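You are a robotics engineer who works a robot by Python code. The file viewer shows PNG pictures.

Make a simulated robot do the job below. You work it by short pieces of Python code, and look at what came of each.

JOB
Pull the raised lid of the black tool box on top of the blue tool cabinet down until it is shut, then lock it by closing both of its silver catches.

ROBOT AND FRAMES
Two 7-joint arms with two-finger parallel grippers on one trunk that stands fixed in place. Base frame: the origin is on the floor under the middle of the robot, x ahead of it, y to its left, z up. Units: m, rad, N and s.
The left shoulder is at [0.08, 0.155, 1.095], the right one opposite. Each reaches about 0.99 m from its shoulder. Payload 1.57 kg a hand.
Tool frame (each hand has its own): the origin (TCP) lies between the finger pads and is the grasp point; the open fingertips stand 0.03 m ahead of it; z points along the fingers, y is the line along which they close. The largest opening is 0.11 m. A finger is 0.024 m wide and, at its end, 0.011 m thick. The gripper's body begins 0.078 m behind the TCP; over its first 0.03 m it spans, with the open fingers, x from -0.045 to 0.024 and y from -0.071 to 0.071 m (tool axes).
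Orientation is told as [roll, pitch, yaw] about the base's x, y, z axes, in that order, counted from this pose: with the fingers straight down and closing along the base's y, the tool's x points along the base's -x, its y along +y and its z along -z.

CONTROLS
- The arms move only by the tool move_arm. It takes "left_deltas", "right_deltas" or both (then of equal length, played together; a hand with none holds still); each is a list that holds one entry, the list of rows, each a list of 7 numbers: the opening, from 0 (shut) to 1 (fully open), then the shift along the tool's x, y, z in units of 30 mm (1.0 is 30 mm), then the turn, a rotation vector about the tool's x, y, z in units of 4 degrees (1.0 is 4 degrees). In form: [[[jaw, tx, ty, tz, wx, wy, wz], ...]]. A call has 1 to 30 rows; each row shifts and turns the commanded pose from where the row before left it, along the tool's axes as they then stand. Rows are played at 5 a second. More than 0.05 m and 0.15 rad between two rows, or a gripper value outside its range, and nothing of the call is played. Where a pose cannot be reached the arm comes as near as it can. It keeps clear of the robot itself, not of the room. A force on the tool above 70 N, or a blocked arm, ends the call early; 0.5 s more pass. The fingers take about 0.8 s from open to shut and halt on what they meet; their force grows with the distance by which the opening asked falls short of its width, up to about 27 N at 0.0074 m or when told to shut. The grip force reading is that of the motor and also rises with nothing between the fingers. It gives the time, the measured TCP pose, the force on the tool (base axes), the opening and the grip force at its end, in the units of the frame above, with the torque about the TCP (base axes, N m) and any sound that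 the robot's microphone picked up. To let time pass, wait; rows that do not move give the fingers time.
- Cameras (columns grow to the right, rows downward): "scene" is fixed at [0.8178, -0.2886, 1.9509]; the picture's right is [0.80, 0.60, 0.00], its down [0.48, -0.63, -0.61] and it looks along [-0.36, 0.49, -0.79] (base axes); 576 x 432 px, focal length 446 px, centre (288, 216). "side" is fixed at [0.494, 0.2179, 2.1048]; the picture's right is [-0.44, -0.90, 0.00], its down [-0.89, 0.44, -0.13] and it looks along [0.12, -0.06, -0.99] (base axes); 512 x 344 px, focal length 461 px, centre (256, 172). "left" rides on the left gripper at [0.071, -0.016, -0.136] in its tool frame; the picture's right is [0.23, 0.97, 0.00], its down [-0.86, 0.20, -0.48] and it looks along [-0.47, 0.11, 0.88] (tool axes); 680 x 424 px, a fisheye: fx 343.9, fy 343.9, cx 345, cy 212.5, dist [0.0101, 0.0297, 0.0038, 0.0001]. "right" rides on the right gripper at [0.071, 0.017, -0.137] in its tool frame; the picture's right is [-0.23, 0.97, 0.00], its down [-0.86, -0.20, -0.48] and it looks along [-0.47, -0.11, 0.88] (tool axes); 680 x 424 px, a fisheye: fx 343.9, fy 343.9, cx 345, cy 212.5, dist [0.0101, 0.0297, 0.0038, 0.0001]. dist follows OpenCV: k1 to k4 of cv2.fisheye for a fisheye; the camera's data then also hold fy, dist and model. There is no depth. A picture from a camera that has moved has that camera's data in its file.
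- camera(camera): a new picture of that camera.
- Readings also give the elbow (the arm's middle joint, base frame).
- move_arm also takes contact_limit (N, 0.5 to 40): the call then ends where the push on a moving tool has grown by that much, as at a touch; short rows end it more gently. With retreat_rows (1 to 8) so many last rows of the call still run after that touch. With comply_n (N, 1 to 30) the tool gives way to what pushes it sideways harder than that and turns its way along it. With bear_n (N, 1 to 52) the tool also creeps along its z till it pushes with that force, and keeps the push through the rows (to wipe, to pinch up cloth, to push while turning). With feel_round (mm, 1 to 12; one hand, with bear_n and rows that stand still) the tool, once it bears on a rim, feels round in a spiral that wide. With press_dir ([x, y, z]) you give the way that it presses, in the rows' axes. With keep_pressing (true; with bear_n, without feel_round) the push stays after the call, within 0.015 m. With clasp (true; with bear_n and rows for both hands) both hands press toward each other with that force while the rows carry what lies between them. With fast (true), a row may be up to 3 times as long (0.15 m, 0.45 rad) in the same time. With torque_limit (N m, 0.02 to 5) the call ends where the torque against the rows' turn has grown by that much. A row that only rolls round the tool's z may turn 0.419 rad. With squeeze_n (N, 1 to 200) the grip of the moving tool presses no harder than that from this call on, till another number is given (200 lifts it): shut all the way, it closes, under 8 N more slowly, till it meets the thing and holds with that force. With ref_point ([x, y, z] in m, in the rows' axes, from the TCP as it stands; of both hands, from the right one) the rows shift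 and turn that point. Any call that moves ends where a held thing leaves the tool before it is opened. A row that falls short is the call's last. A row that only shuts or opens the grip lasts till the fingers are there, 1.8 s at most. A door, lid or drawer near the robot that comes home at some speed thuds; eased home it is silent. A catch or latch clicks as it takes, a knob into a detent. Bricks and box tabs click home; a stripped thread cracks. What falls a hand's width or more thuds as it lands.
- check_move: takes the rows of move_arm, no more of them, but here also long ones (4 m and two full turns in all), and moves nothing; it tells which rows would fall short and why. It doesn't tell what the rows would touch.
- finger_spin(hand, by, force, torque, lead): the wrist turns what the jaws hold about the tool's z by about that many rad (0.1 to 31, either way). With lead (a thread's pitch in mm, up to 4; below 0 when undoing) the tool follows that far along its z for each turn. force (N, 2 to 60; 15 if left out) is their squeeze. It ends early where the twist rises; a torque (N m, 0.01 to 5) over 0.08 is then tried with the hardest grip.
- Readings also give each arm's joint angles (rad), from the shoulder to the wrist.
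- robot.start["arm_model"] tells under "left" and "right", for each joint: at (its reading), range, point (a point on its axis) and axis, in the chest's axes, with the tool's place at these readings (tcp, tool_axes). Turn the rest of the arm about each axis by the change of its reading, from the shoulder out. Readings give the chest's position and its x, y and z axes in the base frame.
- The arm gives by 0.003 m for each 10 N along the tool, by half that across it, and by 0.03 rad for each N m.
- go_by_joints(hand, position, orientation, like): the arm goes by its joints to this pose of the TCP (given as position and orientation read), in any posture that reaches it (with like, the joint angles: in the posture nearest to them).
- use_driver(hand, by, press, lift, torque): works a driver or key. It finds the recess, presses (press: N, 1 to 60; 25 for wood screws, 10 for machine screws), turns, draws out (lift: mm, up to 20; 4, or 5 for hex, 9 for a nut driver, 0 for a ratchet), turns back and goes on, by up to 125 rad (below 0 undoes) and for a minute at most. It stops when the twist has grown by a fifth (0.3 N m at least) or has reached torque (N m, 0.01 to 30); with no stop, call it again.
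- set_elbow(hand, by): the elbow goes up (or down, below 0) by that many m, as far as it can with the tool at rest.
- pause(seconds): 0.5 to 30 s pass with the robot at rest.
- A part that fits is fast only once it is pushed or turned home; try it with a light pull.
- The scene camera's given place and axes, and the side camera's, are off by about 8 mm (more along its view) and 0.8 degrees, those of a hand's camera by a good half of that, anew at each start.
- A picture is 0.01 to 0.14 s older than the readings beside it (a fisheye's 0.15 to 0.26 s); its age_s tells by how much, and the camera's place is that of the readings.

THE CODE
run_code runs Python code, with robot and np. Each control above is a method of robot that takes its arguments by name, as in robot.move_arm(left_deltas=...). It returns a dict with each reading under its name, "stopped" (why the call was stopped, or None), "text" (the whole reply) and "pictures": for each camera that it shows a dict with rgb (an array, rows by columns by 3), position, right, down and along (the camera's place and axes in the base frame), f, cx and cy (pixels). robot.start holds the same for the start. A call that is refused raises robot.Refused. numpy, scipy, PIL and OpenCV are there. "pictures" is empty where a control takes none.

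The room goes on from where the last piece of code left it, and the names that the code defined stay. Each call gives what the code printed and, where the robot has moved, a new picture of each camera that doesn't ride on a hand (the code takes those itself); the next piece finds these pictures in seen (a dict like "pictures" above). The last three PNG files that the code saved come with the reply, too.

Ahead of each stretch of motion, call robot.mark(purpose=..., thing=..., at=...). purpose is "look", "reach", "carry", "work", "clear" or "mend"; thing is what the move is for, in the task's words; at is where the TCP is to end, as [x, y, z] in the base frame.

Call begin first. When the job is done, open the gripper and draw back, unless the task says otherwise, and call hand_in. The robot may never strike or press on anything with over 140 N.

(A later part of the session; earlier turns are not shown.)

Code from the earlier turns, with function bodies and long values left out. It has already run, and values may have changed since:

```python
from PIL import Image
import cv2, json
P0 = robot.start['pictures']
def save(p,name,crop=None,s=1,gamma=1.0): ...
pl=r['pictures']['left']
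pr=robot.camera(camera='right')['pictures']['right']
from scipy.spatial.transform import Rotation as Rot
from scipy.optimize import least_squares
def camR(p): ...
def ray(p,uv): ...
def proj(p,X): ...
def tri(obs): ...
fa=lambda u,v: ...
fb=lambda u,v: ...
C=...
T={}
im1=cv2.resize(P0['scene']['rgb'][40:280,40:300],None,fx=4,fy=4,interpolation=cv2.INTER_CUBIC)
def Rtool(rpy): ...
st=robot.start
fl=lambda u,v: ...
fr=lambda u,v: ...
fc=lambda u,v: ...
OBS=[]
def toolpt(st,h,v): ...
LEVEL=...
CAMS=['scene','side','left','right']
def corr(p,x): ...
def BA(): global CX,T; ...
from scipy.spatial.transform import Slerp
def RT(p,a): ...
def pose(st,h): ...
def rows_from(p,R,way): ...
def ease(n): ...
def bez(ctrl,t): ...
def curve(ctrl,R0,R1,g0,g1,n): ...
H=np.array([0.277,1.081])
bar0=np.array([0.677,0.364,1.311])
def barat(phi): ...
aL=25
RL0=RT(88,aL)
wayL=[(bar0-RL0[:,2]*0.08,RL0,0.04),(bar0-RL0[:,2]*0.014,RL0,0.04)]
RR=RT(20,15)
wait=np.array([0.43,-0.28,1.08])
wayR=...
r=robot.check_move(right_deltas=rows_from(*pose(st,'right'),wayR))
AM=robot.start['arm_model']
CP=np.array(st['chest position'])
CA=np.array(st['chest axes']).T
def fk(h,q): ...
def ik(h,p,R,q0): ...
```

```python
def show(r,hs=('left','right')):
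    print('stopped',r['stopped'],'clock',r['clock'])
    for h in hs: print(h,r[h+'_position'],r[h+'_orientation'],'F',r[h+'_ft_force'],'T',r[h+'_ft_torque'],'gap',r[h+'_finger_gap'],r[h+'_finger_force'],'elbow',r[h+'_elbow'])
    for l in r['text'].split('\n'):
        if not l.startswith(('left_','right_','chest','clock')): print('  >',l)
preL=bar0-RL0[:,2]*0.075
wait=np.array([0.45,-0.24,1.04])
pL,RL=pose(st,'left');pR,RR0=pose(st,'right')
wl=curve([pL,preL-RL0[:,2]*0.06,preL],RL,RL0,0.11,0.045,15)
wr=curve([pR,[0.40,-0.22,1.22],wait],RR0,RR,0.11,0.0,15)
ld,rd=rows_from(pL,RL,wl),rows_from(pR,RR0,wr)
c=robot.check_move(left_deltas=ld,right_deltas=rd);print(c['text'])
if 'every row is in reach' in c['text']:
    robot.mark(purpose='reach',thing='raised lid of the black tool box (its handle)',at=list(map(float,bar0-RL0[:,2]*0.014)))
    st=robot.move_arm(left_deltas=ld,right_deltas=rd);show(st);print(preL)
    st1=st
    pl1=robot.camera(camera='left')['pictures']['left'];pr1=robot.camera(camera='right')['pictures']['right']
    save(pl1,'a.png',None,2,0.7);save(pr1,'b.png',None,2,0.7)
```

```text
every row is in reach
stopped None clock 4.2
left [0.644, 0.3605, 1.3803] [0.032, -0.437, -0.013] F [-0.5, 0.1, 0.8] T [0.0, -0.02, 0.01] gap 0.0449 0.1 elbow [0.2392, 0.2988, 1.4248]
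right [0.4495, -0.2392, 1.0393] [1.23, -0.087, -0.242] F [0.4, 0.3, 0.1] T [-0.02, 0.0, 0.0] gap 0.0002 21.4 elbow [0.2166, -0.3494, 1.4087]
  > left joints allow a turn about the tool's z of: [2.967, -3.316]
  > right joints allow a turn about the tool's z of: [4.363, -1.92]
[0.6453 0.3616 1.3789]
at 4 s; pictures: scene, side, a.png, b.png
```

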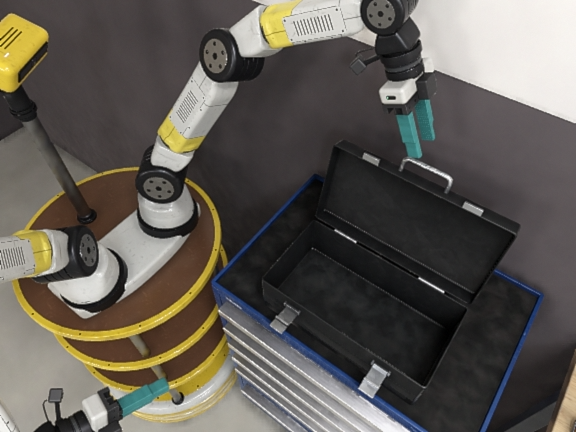

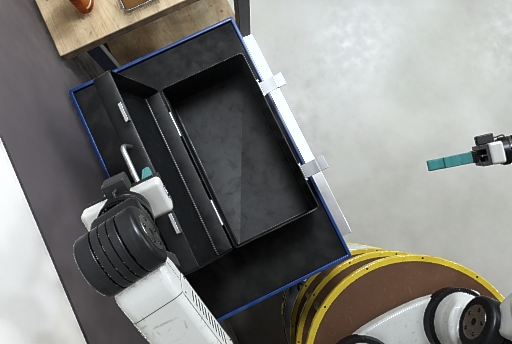

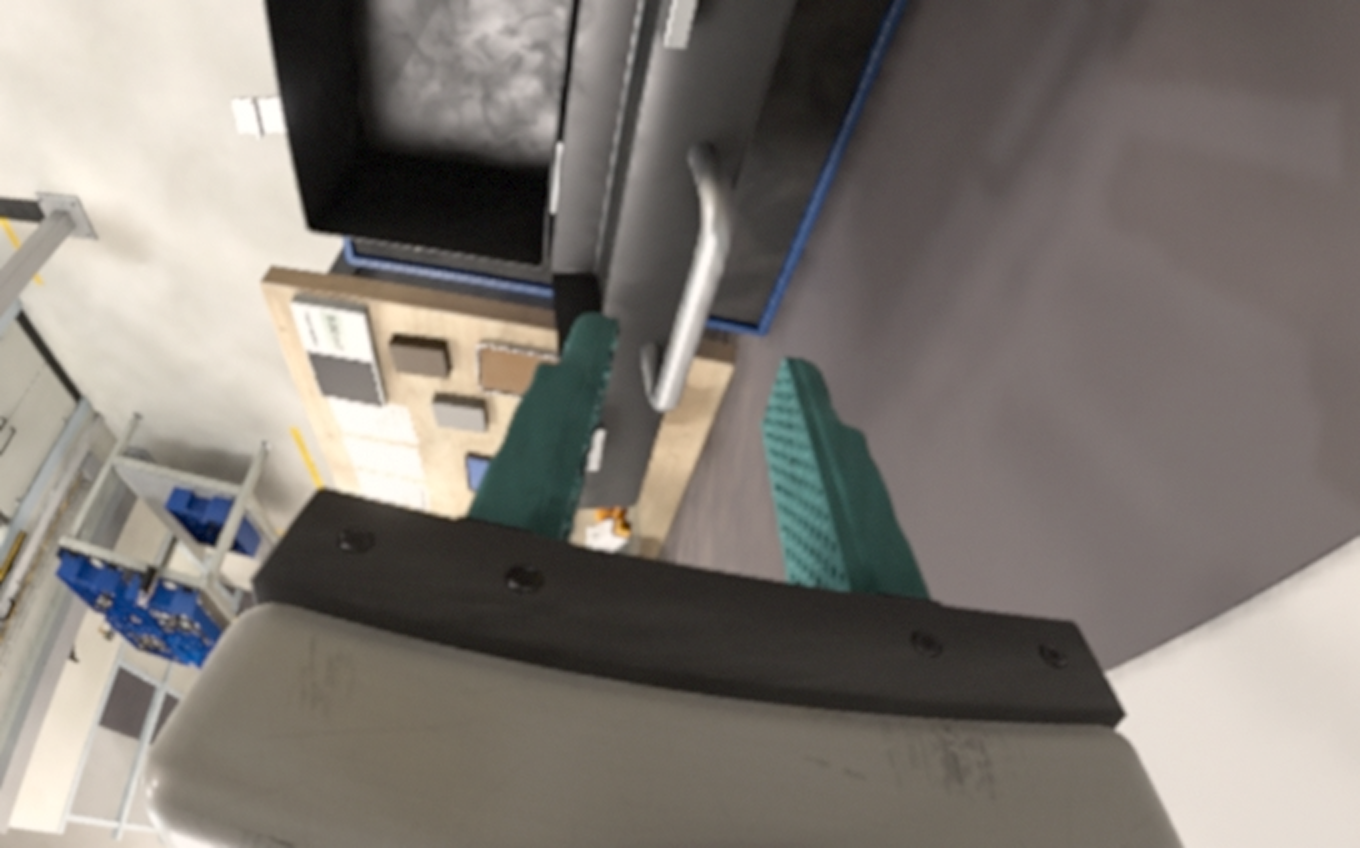

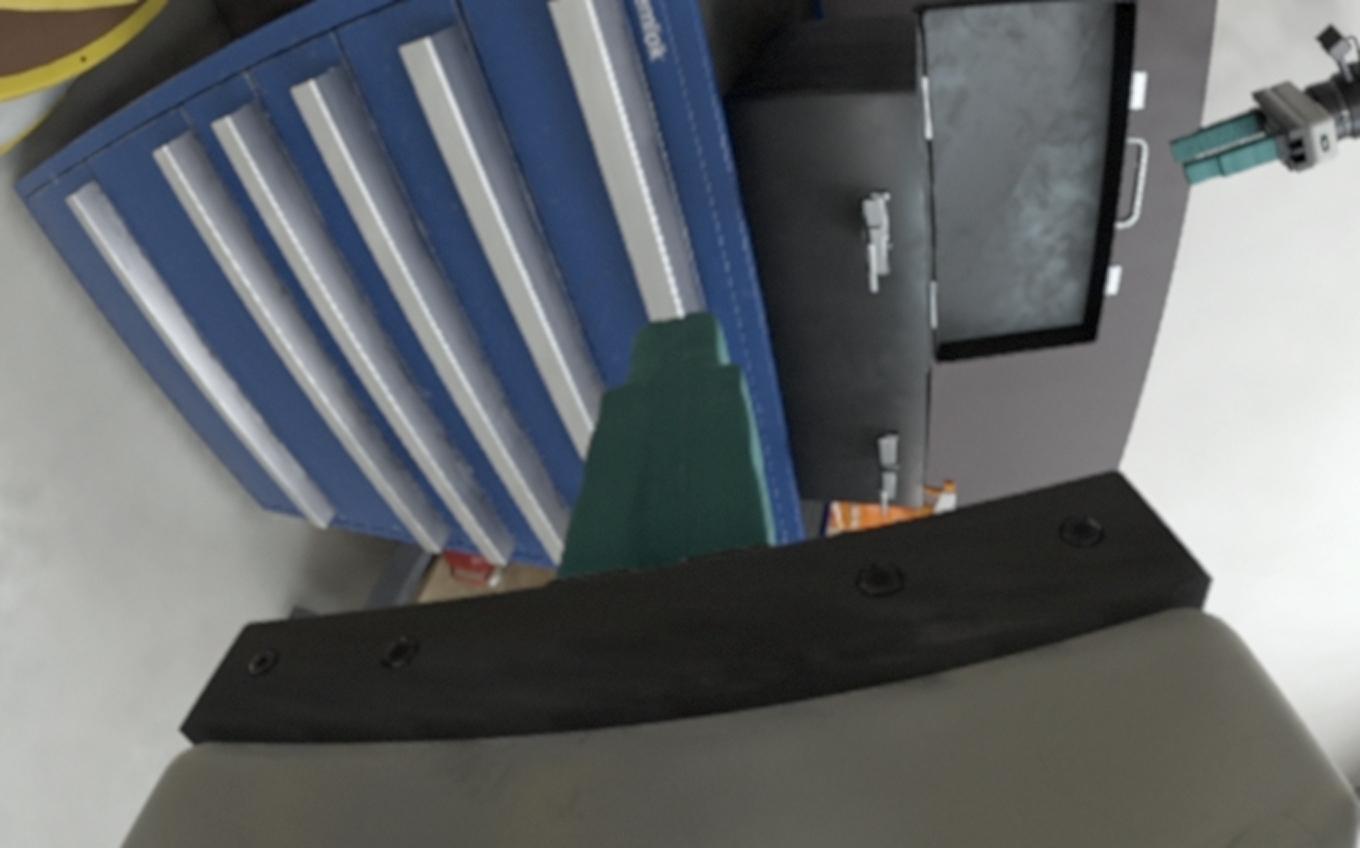

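```python
S1=dict(seen)
def over(p,cam,name,crop,s,pts,gamma=0.7):
    im=np.array(p['rgb'])[crop[1]:crop[3],crop[0]:crop[2]];im=(255*(im/255.)**gamma).astype(np.uint8)
    im=cv2.resize(im,None,fx=s,fy=s,interpolation=cv2.INTER_CUBIC)
    for X in pts:
        u=(proj(corr(p,CX[cam]),X)-crop[:2])*s;cv2.circle(im,(int(u[0]),int(u[1])),2,(255,0,0),-1)
    if name: Image.fromarray(im).save(name)
    return im
def tips(st,h):
    g=st[h+'_finger_gap']/2
    return [toolpt(st,h,[sx*0.012,sy*(g+t),0.03]) for sx in(-1,1) for sy in (-1,1) for t in (0,0.011)]
pts=list(T.values())+tips(st,'left')+tips(st,'right')
over(pr1,'right','a.png',(390,80,500,270),7,pts)
over(pr1,'right','b.png',(440,0,680,200),5,pts)
i1=over(S1['scene'],'scene',None,(110,360,190,430),7,pts);i2=over(S1['scene'],'scene',None,(385,120,465,190),7,pts)
i3=over(S1['side'],'side',None,(410,130,490,200),7,pts);i4=over(S1['side'],'side',None,(100,130,180,200),7,pts)
Image.fromarray(np.vstack([np.hstack([i1,i2]),np.hstack([i3,i4])])).save('c.png')
for k in ['hfootL','hfootR','hcornL','hcornR','h2a','h2b','rimFR','rimBR','c2tipL','c2tipR','cabBR','lidtopR','keepR']: print(k,proj(corr(pl1,CX['left']),T[k])*2)
```

```text
hfootL [701.5156 141.7237]
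hfootR [647.7127 345.9502]
hcornL [721.5863 204.1337]
hcornR [665.739  399.4442]
h2a [559.3789 138.3231]
h2b [552.0746 210.165 ]
rimFR [305.0262 228.1769]
rimBR [541.3798 263.6285]
c2tipL [229.5212  95.8969]
c2tipR [236.2782 128.4361]
cabBR [764.5157 332.1905]
lidtopR [633.5975 504.2275]
keepR [594.4391 438.2686]
at 4 s; pictures: a.png, b.png, c.png
```

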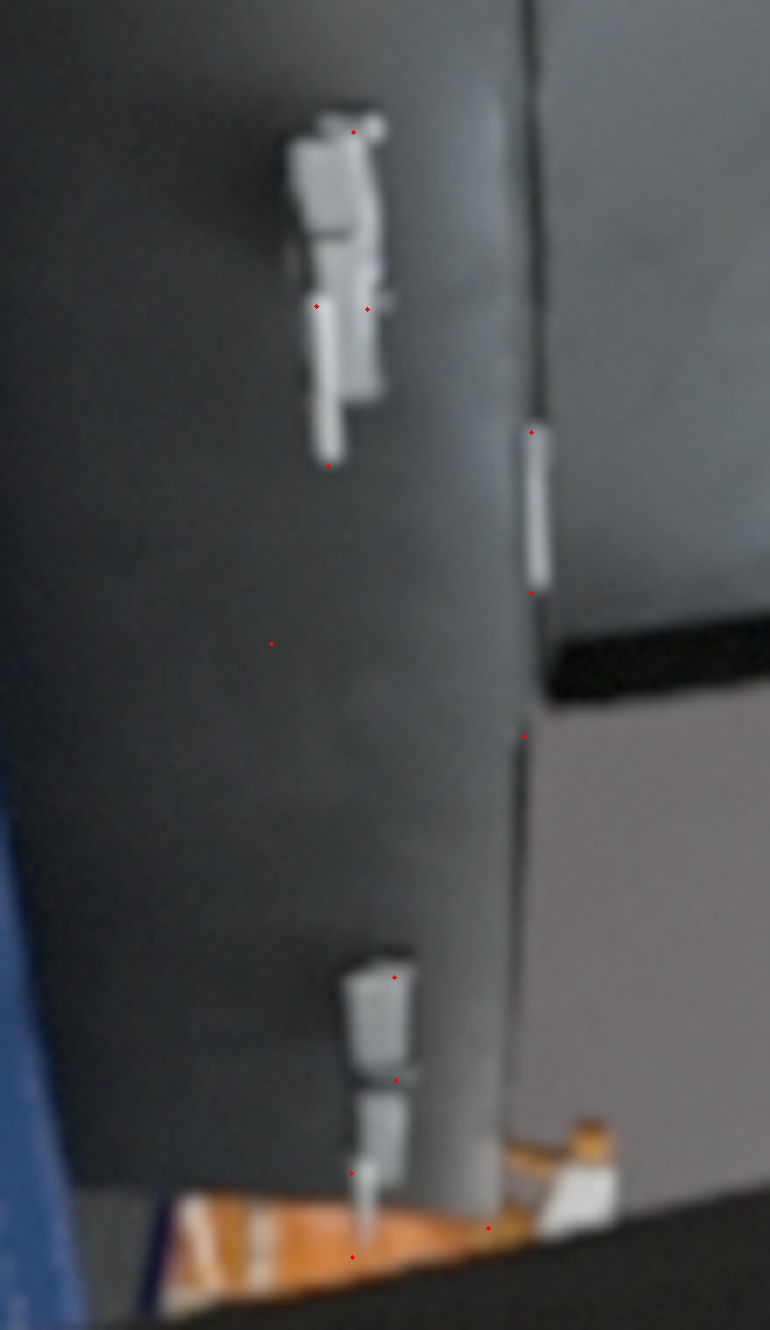

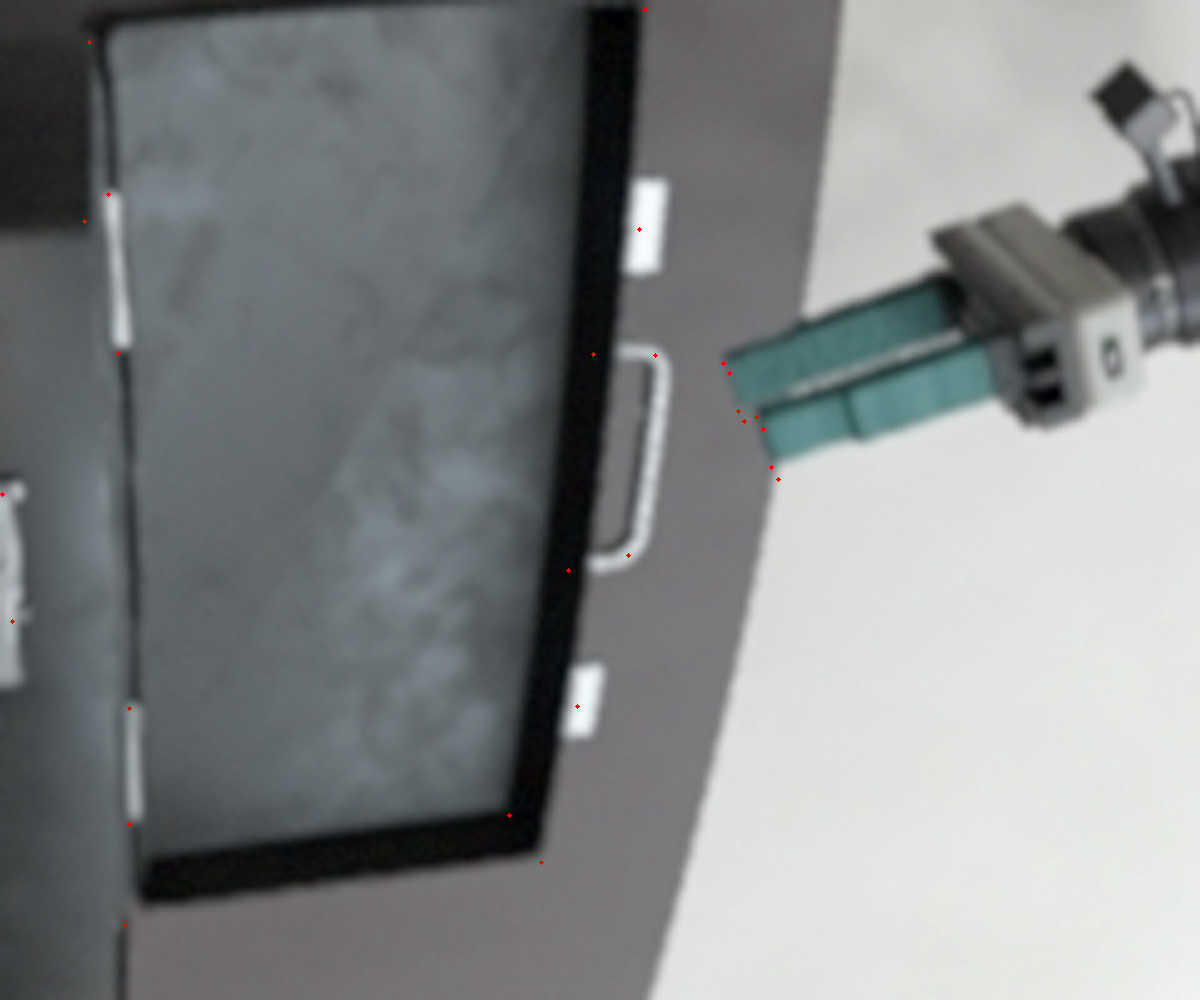

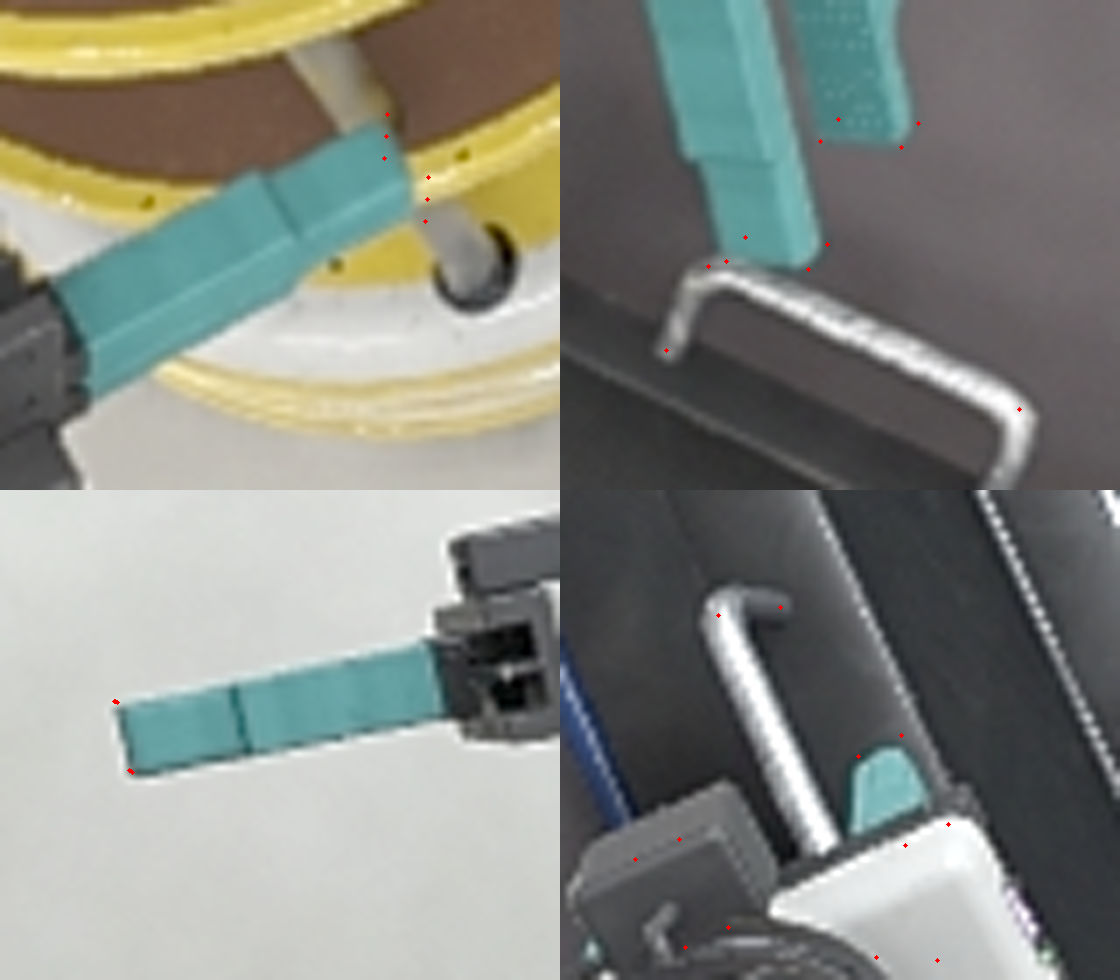

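```python
g1=lambda u,v:np.array([u/7+390,v/7+80]); g2=lambda u,v:np.array([u/5+440,v/5])
for k,uv in {'c1pivL':(355,125),'c1pivR':(372,303),'c1tipL':(320,296),'c1tipR':(331,464),'c2tipL':(363,1160),'c2tipR':(366,1245),'c2pivL':(398,965),'c2pivR':(400,1077),'h2a':(537,426),'h2b':(539,588),'rimFR':(500,1218)}.items(): OBS.append(('right',pr1,k,g1(*uv),0.8))
for k,uv in {'h1a':(112,192),'h1b':(122,347),'keepL':(646,226),'keepR':(583,701),'hcornL':(659,355),'hcornR':(634,555),'lidrimR':(540,852)}.items(): OBS.append(('right',pr1,k,g2(*uv),0.8))
OBS.append(('right',pr1,toolpt(st,'left',[0,0.028,0.03]),g2(735,385),0.8));OBS.append(('right',pr1,toolpt(st,'left',[0,-0.028,0.03]),g2(768,437),0.8))
for k,uv in {'hfootL':(701,150),'hfootR':(648,350),'hcornL':(716,205),'hcornR':(663,402),'h2a':(560,143),'h2b':(553,212),'rimFR':(307,230),'c2tipL':(232,98),'c2tipR':(238,133),'cabBR':(766,334),'lidtopR':(635,506)}.items(): OBS.append(('left',pl1,k,np.array(uv)/2,1.2))
OBS.append(('side',S1['side'],toolpt(st,'right',[0,0,0.03]),np.array([127/7+410,(740-490)/7+130]),0.7))
OBS.append(('scene',S1['scene'],toolpt(st,'right',[0,0,0.03]),np.array([398/7+110,165/7+360]),0.8))
OBS.append(('scene',S1['scene'],toolpt(st,'left',[0,-0.028,0.03]),np.array([(769-560)/7+385,254/7+120]),0.8))
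BA()
```

```text
scene [ 0.0007  0.0028 -0.0033 -0.0003  0.0037  0.0069]
side [ 0.0013 -0.0067  0.0042 -0.0093 -0.0028 -0.0075]
left [ 0.0002  0.0002 -0.009   0.0001 -0.0038  0.0011]
right [ 0.0015  0.0015  0.0038 -0.0057 -0.0026 -0.0016]
c1pivL [0.5517 0.0618 1.0556] [0.0011 0.0012 0.0011]
c1pivR [0.5899 0.0622 1.0557] [0.0012 0.0012 0.0011]
c1tipL [0.5541 0.0039 1.0531] [0.0011 0.001  0.0011]
c1tipR [0.5865 0.0034 1.053 ] [0.0011 0.001  0.0011]
c2pivL [0.7719 0.0617 1.0556] [0.0014 0.0012 0.0011]
c2pivR [0.8104 0.0617 1.0557] [0.0014 0.0012 0.0011]
c2tipL [0.7752 0.0039 1.0528] [0.0013 0.0011 0.0012]
c2tipR [0.8055 0.003  1.0529] [0.0013 0.0011 0.0012]
cabBL [0.343  0.4921 0.9638] [0.0015 0.0019 0.0024]
cabBR [1.0184 0.4926 0.9638] [0.0024 0.0021 0.0024]
cabFL [0.3432 0.0359 0.9637] [0.0012 0.0011 0.0024]
h1a [0.5401 0.2766 1.0832] [0.0011 0.0012 0.0011]
h1b [0.6014 0.2768 1.0833] [0.0012 0.0012 0.0011]
h2a [0.7613 0.2773 1.0833] [0.0013 0.0012 0.0011]
h2b [0.8217 0.2769 1.0833] [0.0014 0.0012 0.0011]
hcornL [0.6323 0.3619 1.3103] [0.0011 0.0011 0.0012]
hcornR [0.7279 0.363  1.3107] [0.0012 0.0011 0.0012]
hfootL [0.6306 0.3549 1.2815] [0.0012 0.0011 0.0014]
hfootR [0.7312 0.3538 1.2816] [0.0013 0.0012 0.0013]
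keepL [0.5704 0.3376 1.2913] [0.0012 0.0014 0.0012]
keepR [0.7917 0.3379 1.2913] [0.0013 0.0013 0.0012]
lidrimL [0.4843 0.3322 1.2841] [0.0012 0.0012 0.0015]
lidrimR [0.8755 0.3312 1.2841] [0.0015 0.0015 0.0015]
lidtopL [0.4831 0.3671 1.2746] [0.0013 0.0013 0.0016]
lidtopR [0.8769 0.3679 1.2749] [0.0016 0.0014 0.0015]
rimBL [0.4834 0.2723 1.0815] [0.0012 0.0012 0.0014]
rimBR [0.8763 0.2717 1.0815] [0.0016 0.0016 0.0014]
rimFL [0.4832 0.0719 1.0816] [0.0012 0.0011 0.0014]
rimFR [0.8767 0.0694 1.0817] [0.0014 0.0012 0.0013]
rms 0.4989369124769454
big scene lidtopL [-1.6607 -0.4023]
at 4 s; pictures: none, as the robot has not moved
```

```python
H=np.array([0.277,1.0833]); bar0=np.array([0.678,0.3632,1.3133])
gp=bar0-RL0[:,2]*0.014
pL,RL=pose(st,'left')
robot.mark(purpose='reach',thing='raised lid of the black tool box (its handle)',at=list(map(float,gp)))
w=curve([pL,gp],RL,RL0,0.045,0.03,5)+[(gp,RL0,0.0)]
st=robot.move_arm(left_deltas=rows_from(pL,RL,w),squeeze_n=15);show(st,['left']);print(gp)
p=robot.camera(camera='left')['pictures']['left'];save(p,'a.png',None,2,0.7)
p=robot.camera(camera='right')['pictures']['right'];save(p,'b.png',(500,20,660,170),6,0.7)
```

```text
stopped None clock 6.8
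left [0.6733, 0.3606, 1.3245] [0.037, -0.436, -0.016] F [1.3, -2.7, -0.8] T [0.0, 0.02, 0.07] gap 0.0099 10.6 elbow [0.2408, 0.307, 1.4198]
  > left joints allow a turn about the tool's z of: [3.142, -3.316]
[0.6721 0.3628 1.326 ]
at 7 s; pictures: scene, side, a.png, b.png
```

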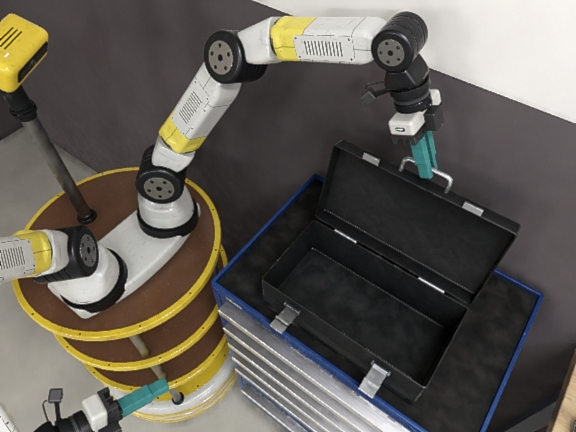

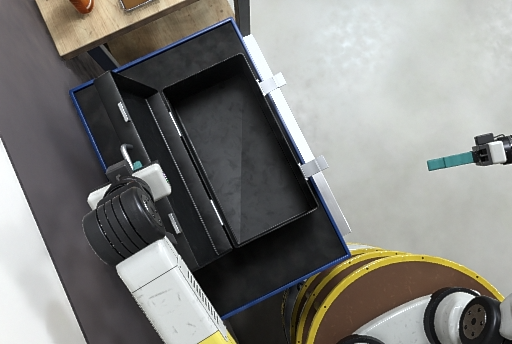

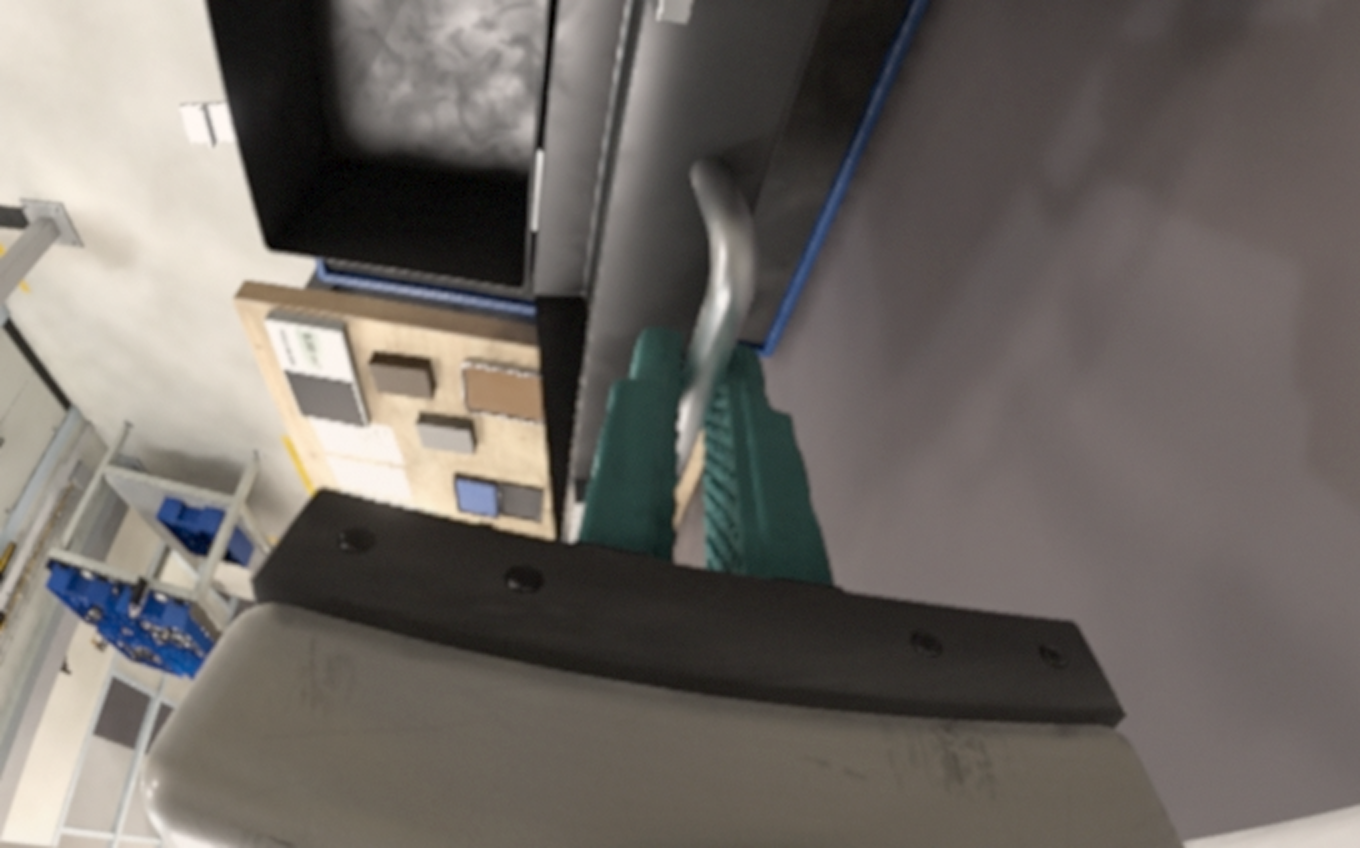

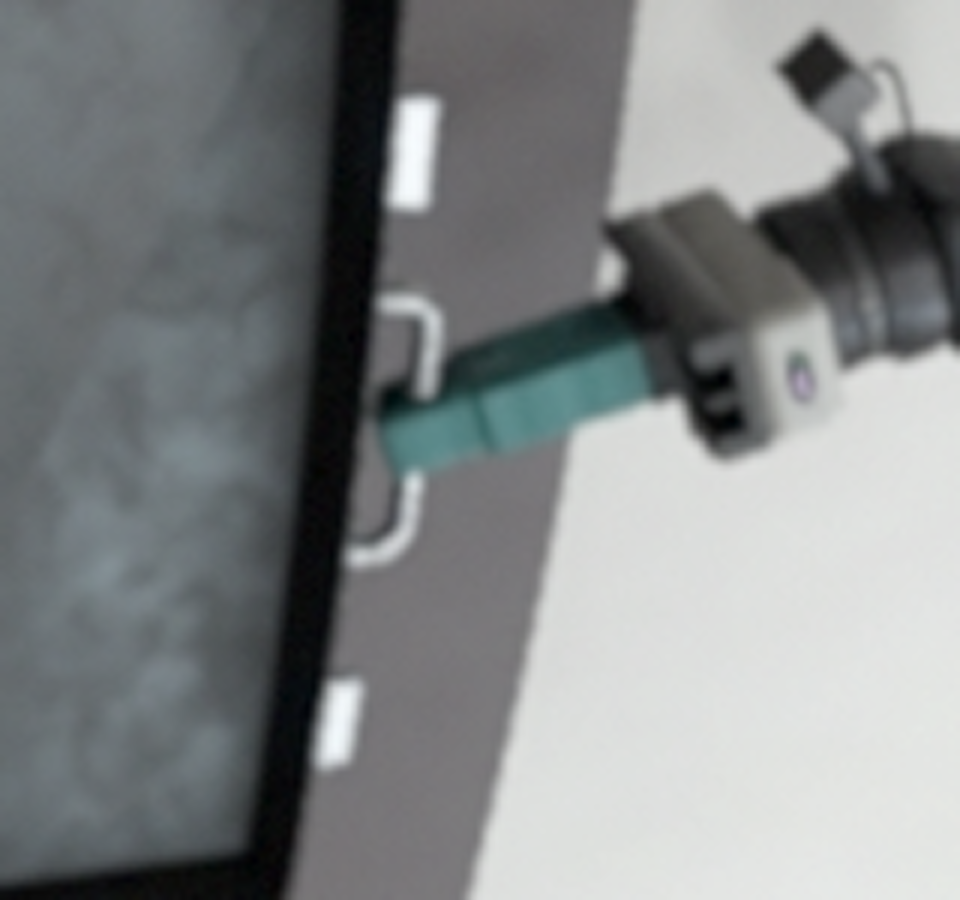

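```python
pL,RL=pose(st,'left')
bar0=pL+RL[:,2]*0.014;print(bar0)
def lidpose(phi):
    R=RT(88-60*phi/105,aL);return barat(phi)-R[:,2]*0.014,R,0.0
w=[lidpose(100*t) for t in ease(24)]
ld=rows_from(pL,RL,w)
c=robot.check_move(left_deltas=ld);print(c['text'])
if 'every row is in reach' in c['text']:
    robot.mark(purpose='work',thing='lid of the black tool box',at=list(map(float,lidpose(105)[0])))
    st=robot.move_arm(left_deltas=ld);show(st,['left']);print(w[-1][0])
    p=robot.camera(camera='left')['pictures']['left'];save(p,'a.png',None,2,0.7)
    p=robot.camera(camera='right')['pictures']['right'];save(p,'b.png',None,2,0.7)
```

```text
[0.6792 0.361  1.3118]
every row is in reach
stopped None clock 11.8
left [0.6697, 0.0287, 1.1316] [1.078, -0.21, -0.383] F [-2.5, -3.1, -2.7] T [0.02, 0.24, 0.03] gap 0.0099 16.5 elbow [0.3556, 0.0958, 1.3706]
  > left joints allow a turn about the tool's z of: [3.84, -2.094]
[0.6733 0.0265 1.1329]
at 12 s; pictures: scene, side, a.png, b.png
```

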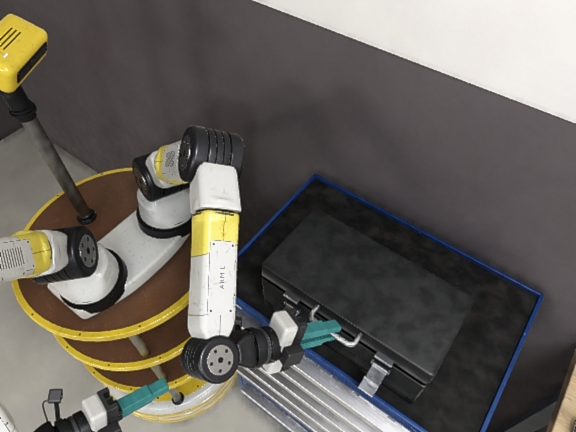

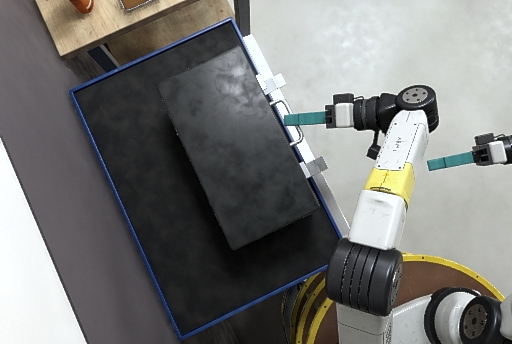

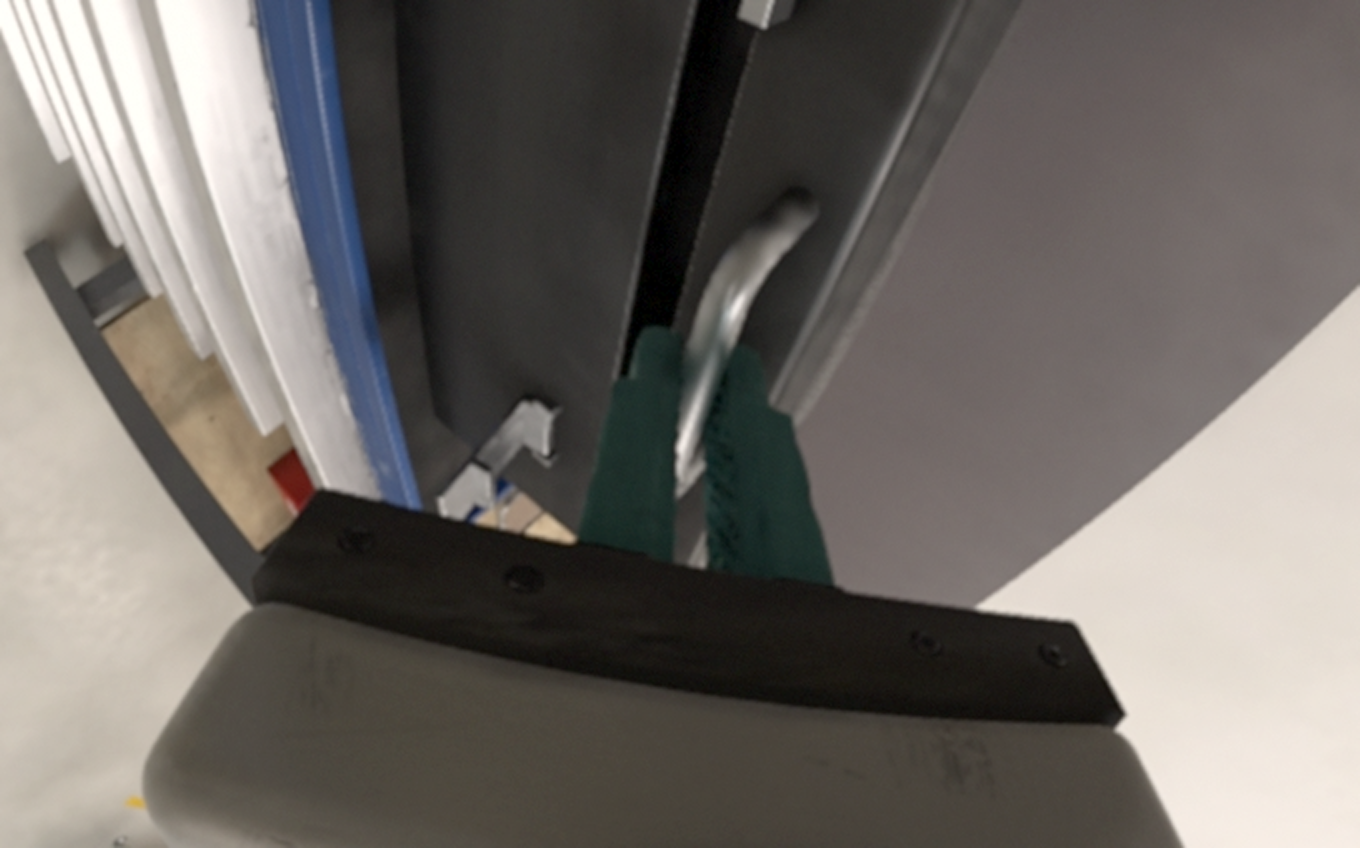

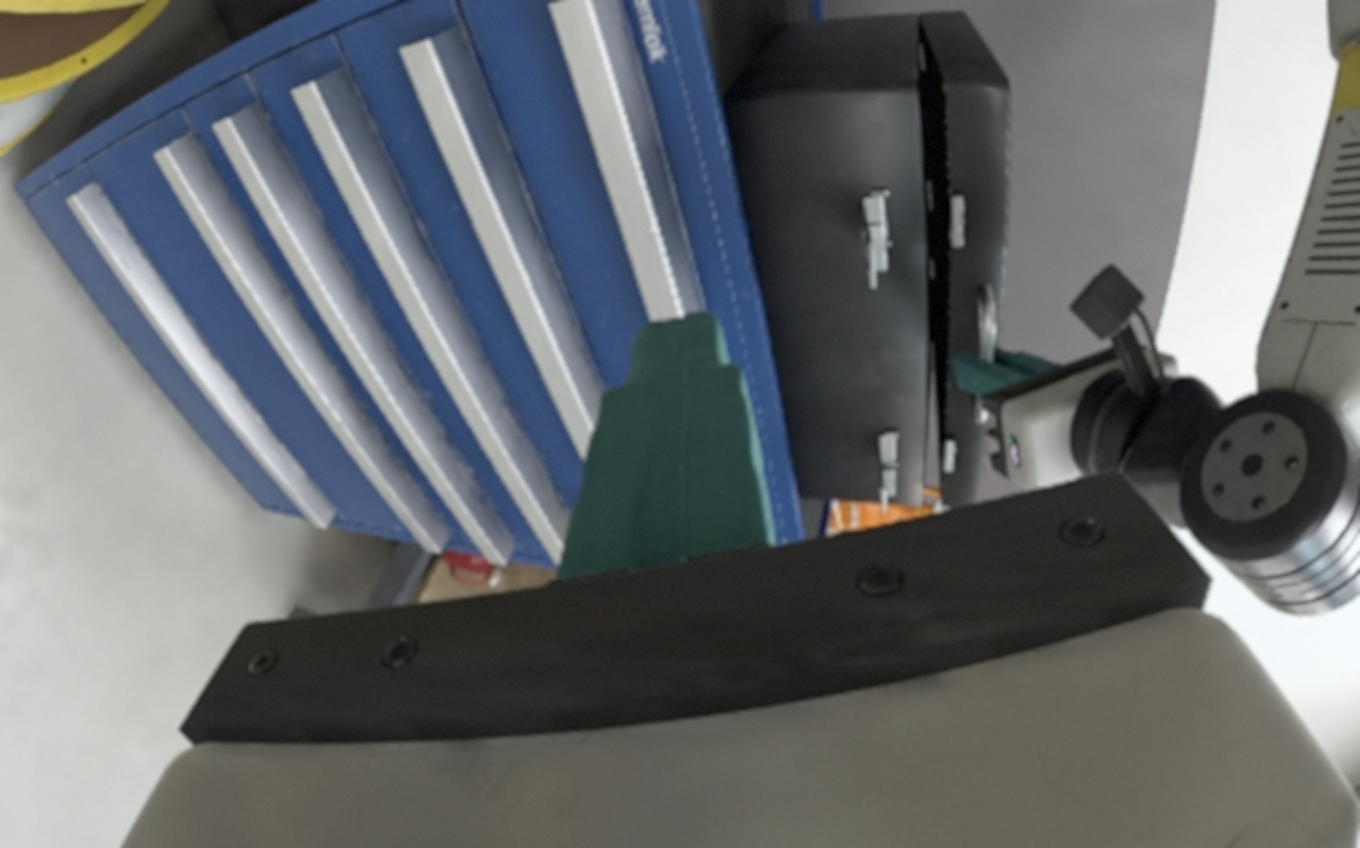

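```python
pL,RL=pose(st,'left')
w=[(pL+barat(100+d)-barat(100),RL,0.0) for d in (1,2,2.8,3.4,3.9,4.3,4.7,5.0,5.3,5.6,5.9)]
robot.mark(purpose='work',thing='lid of the black tool box',at=list(map(float,w[6][0])))
st=robot.move_arm(left_deltas=rows_from(pL,RL,w),contact_limit=7);show(st,['left']);print(w[-1][0])
pl2=robot.camera(camera='left')['pictures']['left'];save(pl2,'a.png',None,2,0.7)
pr2=robot.camera(camera='right')['pictures']['right'];over(pr2,'right','b.png',(350,0,560,280),4.5,[T[k] for k in T if k[0] in 'cr'])
over(pl2,'left','c.png',(200,170,330,290),9,[T[k] for k in T if k[0] in 'cr'])
```

```text
stopped stopped in row 10 (left hand): the force on the tool changed by as much as was asked; the commanded pose now lies on the row's line, as far along as the tool got clock 14.3
left [0.671, 0.0259, 1.1132] [1.081, -0.209, -0.383] F [-2.4, 1.0, -0.7] T [0.05, 0.06, -0.06] gap 0.0099 16.6 elbow [0.3633, 0.0909, 1.359]
  > left joints allow a turn about the tool's z of: [3.84, -2.094]
  > stopped in row 10 (left hand): the force on the tool changed by as much as was asked; the commanded pose now lies on the row's line, as far along as the tool got
[0.6697 0.0255 1.1067]
at 14 s; pictures: scene, side, a.png, b.png, c.png
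```

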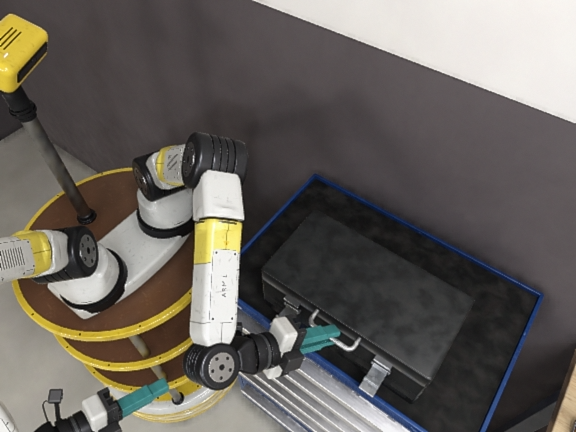

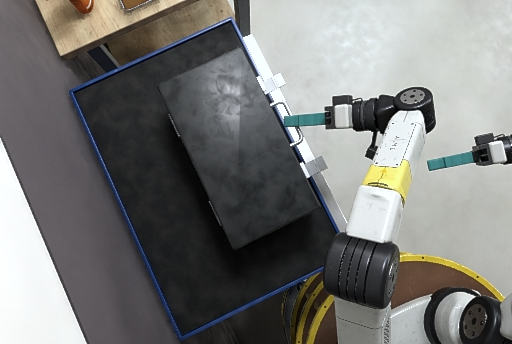

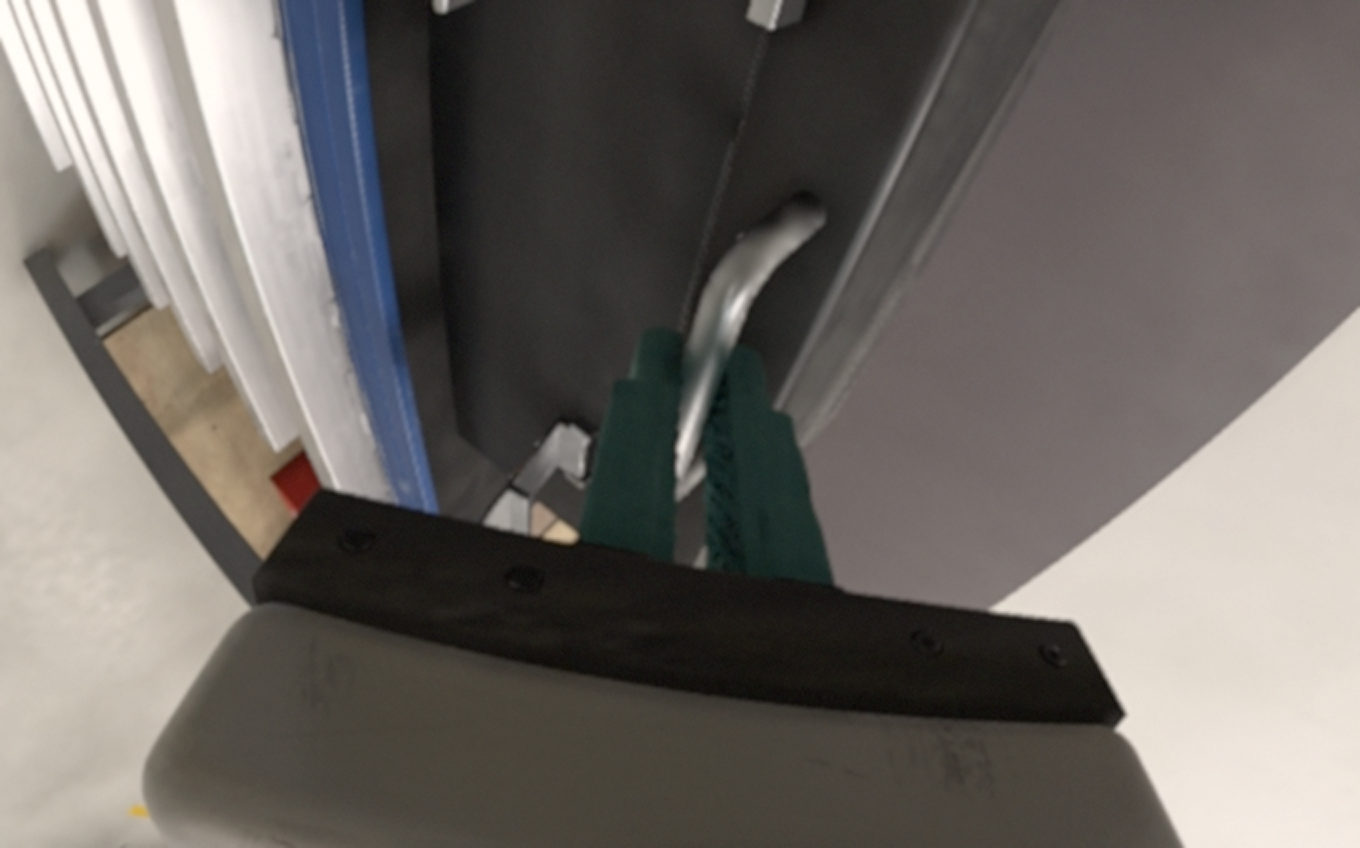

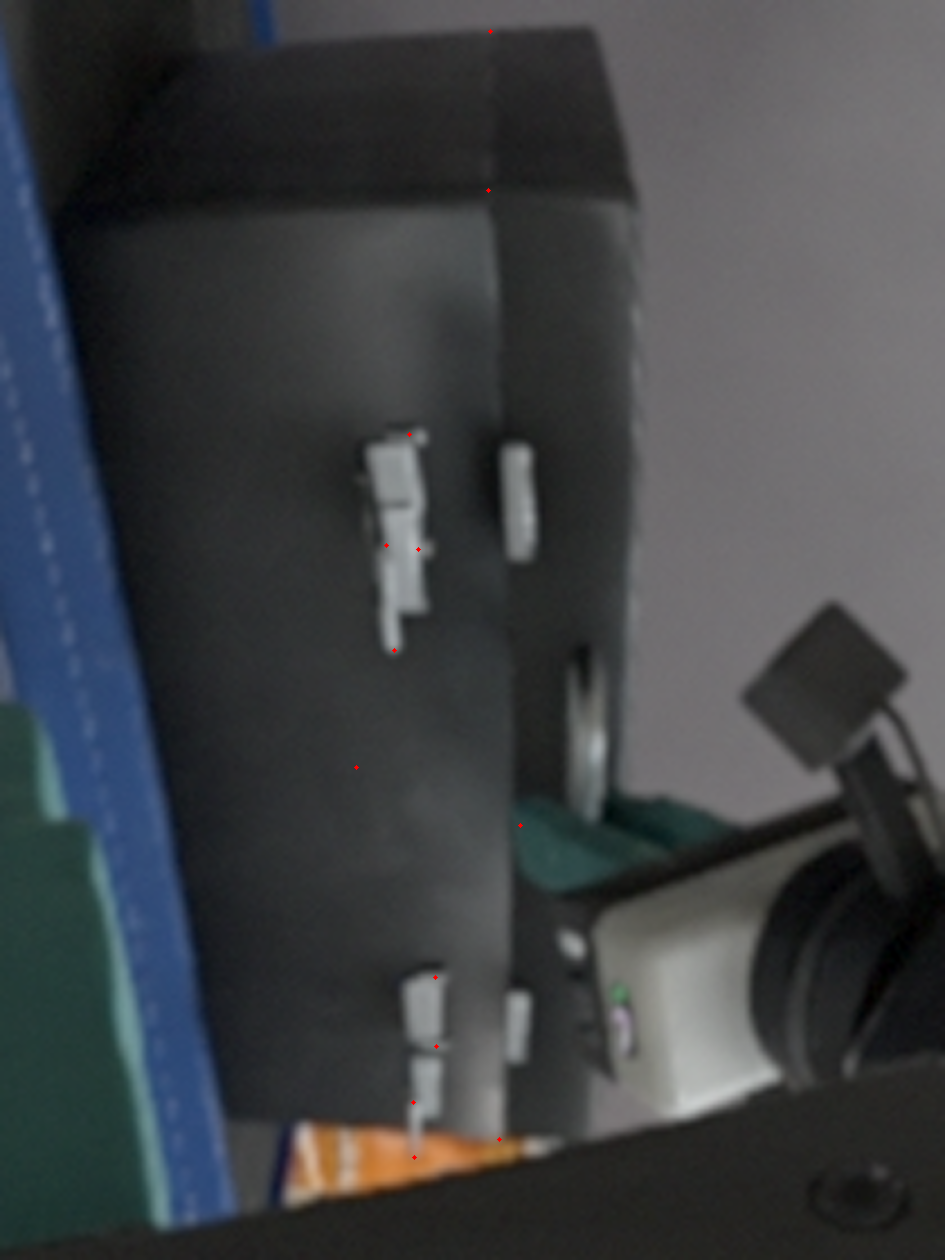

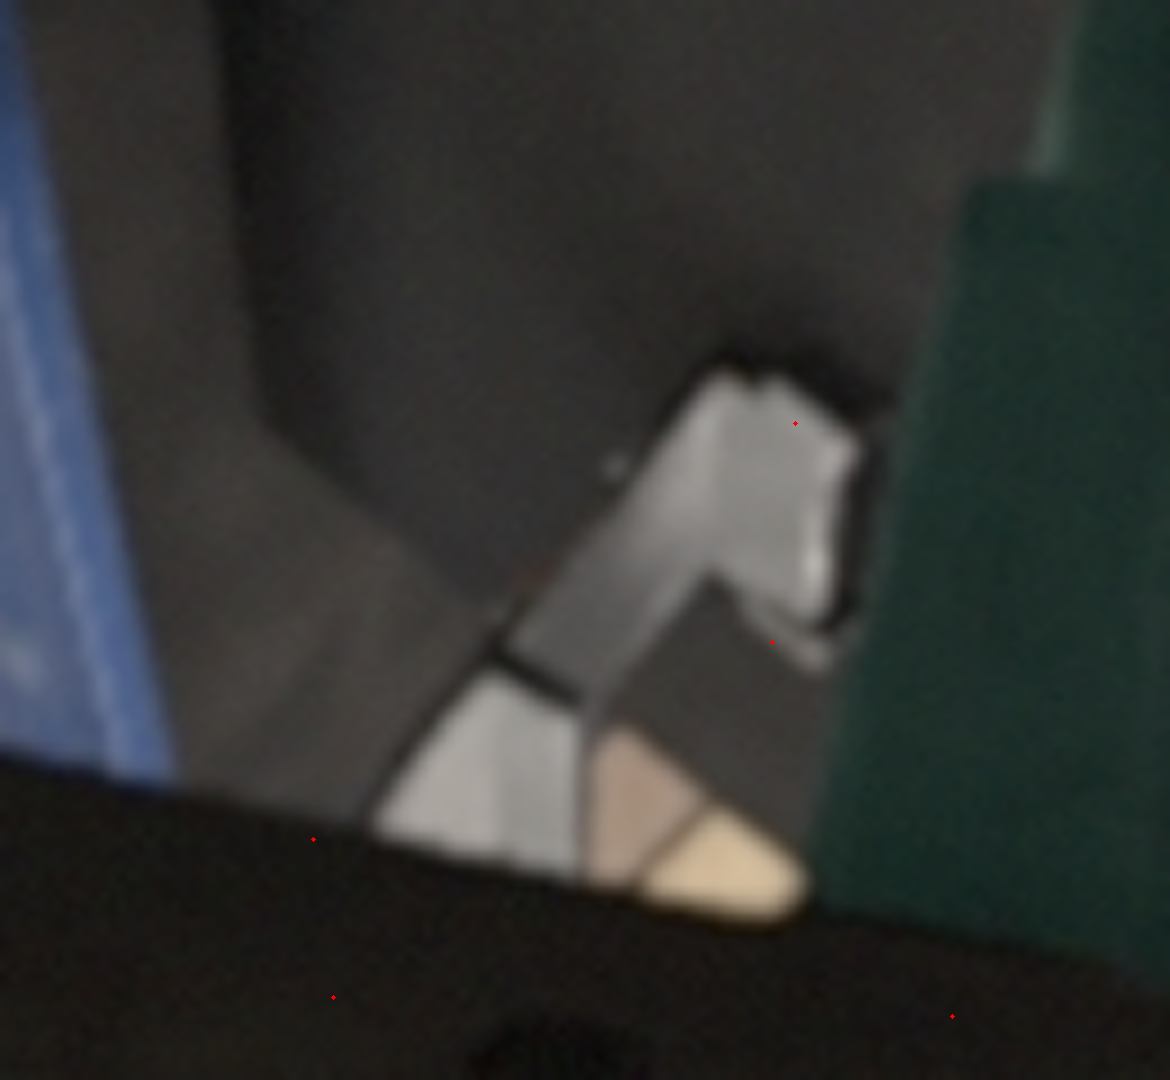

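```python
pL,RL=pose(st,'left')
endL=np.array([0.57,0.10,1.30]);RLe=RT(76,12)
w=[(pL,RL,0.022)]
sl=Slerp([0,1],Rot.from_matrix([RL,RLe]))
for t in ease(13):
    q=bez([pL,pL-RL[:,2]*0.085,[0.60,-0.03,1.25],endL],t)
    u=np.clip((t-0.12)/0.88,0,1)
    w.append((q,sl(u).as_matrix(),0.022+0.088*np.clip((t-0.2)/0.7,0,1)))
for q,R,g in w: print(q,(q+R[:,2]*0.03),round(g,3))
ld=rows_from(pL,RL,w)
c=robot.check_move(left_deltas=ld);print(c['text'])
if 'every row is in reach' in c['text']:
    robot.mark(purpose='clear',thing='lid of the black tool box',at=list(map(float,endL)))
    st=robot.move_arm(left_deltas=ld);show(st)
    pl3=robot.camera(camera='left')['pictures']['left'];over(pl3,'left','a.png',(0,0,680,424),2,[T[k] for k in T if k[0] in 'c'])
    pr3=robot.camera(camera='right')['pictures']['right'];over(pr3,'right','b.png',(350,0,560,280),4.5,[T[k] for k in T if k[0] in 'cr'])
```

```text
[0.671  0.0259 1.1132] [0.6836 0.0494 1.0994] 0.022
[0.6692 0.0226 1.1152] [0.6818 0.0461 1.1014] 0.022
[0.6642 0.0141 1.1214] [0.6768 0.0376 1.1076] 0.022
[0.6565 0.0033 1.132 ] [0.6691 0.0266 1.1178] 0.022
[ 0.6469 -0.0069  1.1474] [0.6588 0.0154 1.1312] 0.025
[ 0.636  -0.0132  1.1672] [0.6471 0.0076 1.1487] 0.038
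[ 0.6243 -0.0134  1.1903] [0.6346 0.0056 1.1695] 0.052
[ 0.6125 -0.0061  1.2148] [0.622  0.0108 1.1919] 0.067
[0.6012 0.0088 1.2387] [0.6099 0.0235 1.214 ] 0.081
[0.5911 0.0297 1.2601] [0.5989 0.0421 1.2339] 0.094
[0.5824 0.0537 1.2774] [0.5896 0.0641 1.2501] 0.106
[0.5758 0.0766 1.2899] [0.5825 0.0852 1.262 ] 0.11
[0.5715 0.0935 1.2974] [0.5779 0.101  1.2691] 0.11
[0.57 0.1  1.3 ] [0.5762 0.1071 1.2715] 0.11
every row is in reach
stopped None clock 18.5
left [0.5709, 0.1036, 1.298] [0.248, -0.205, -0.052] F [0.0, -0.7, 0.5] T [-0.01, -0.04, -0.04] gap 0.1099 0.0 elbow [0.2144, 0.2183, 1.4603]
right [0.4495, -0.2397, 1.0398] [1.23, -0.087, -0.242] F [0.6, -1.2, 0.2] T [0.0, -0.01, -0.02] gap 0.0002 21.5 elbow [0.2155, -0.3496, 1.4086]
  > left joints allow a turn about the tool's z of: [3.84, -2.618]
at 19 s; pictures: scene, side, a.png, b.png
```

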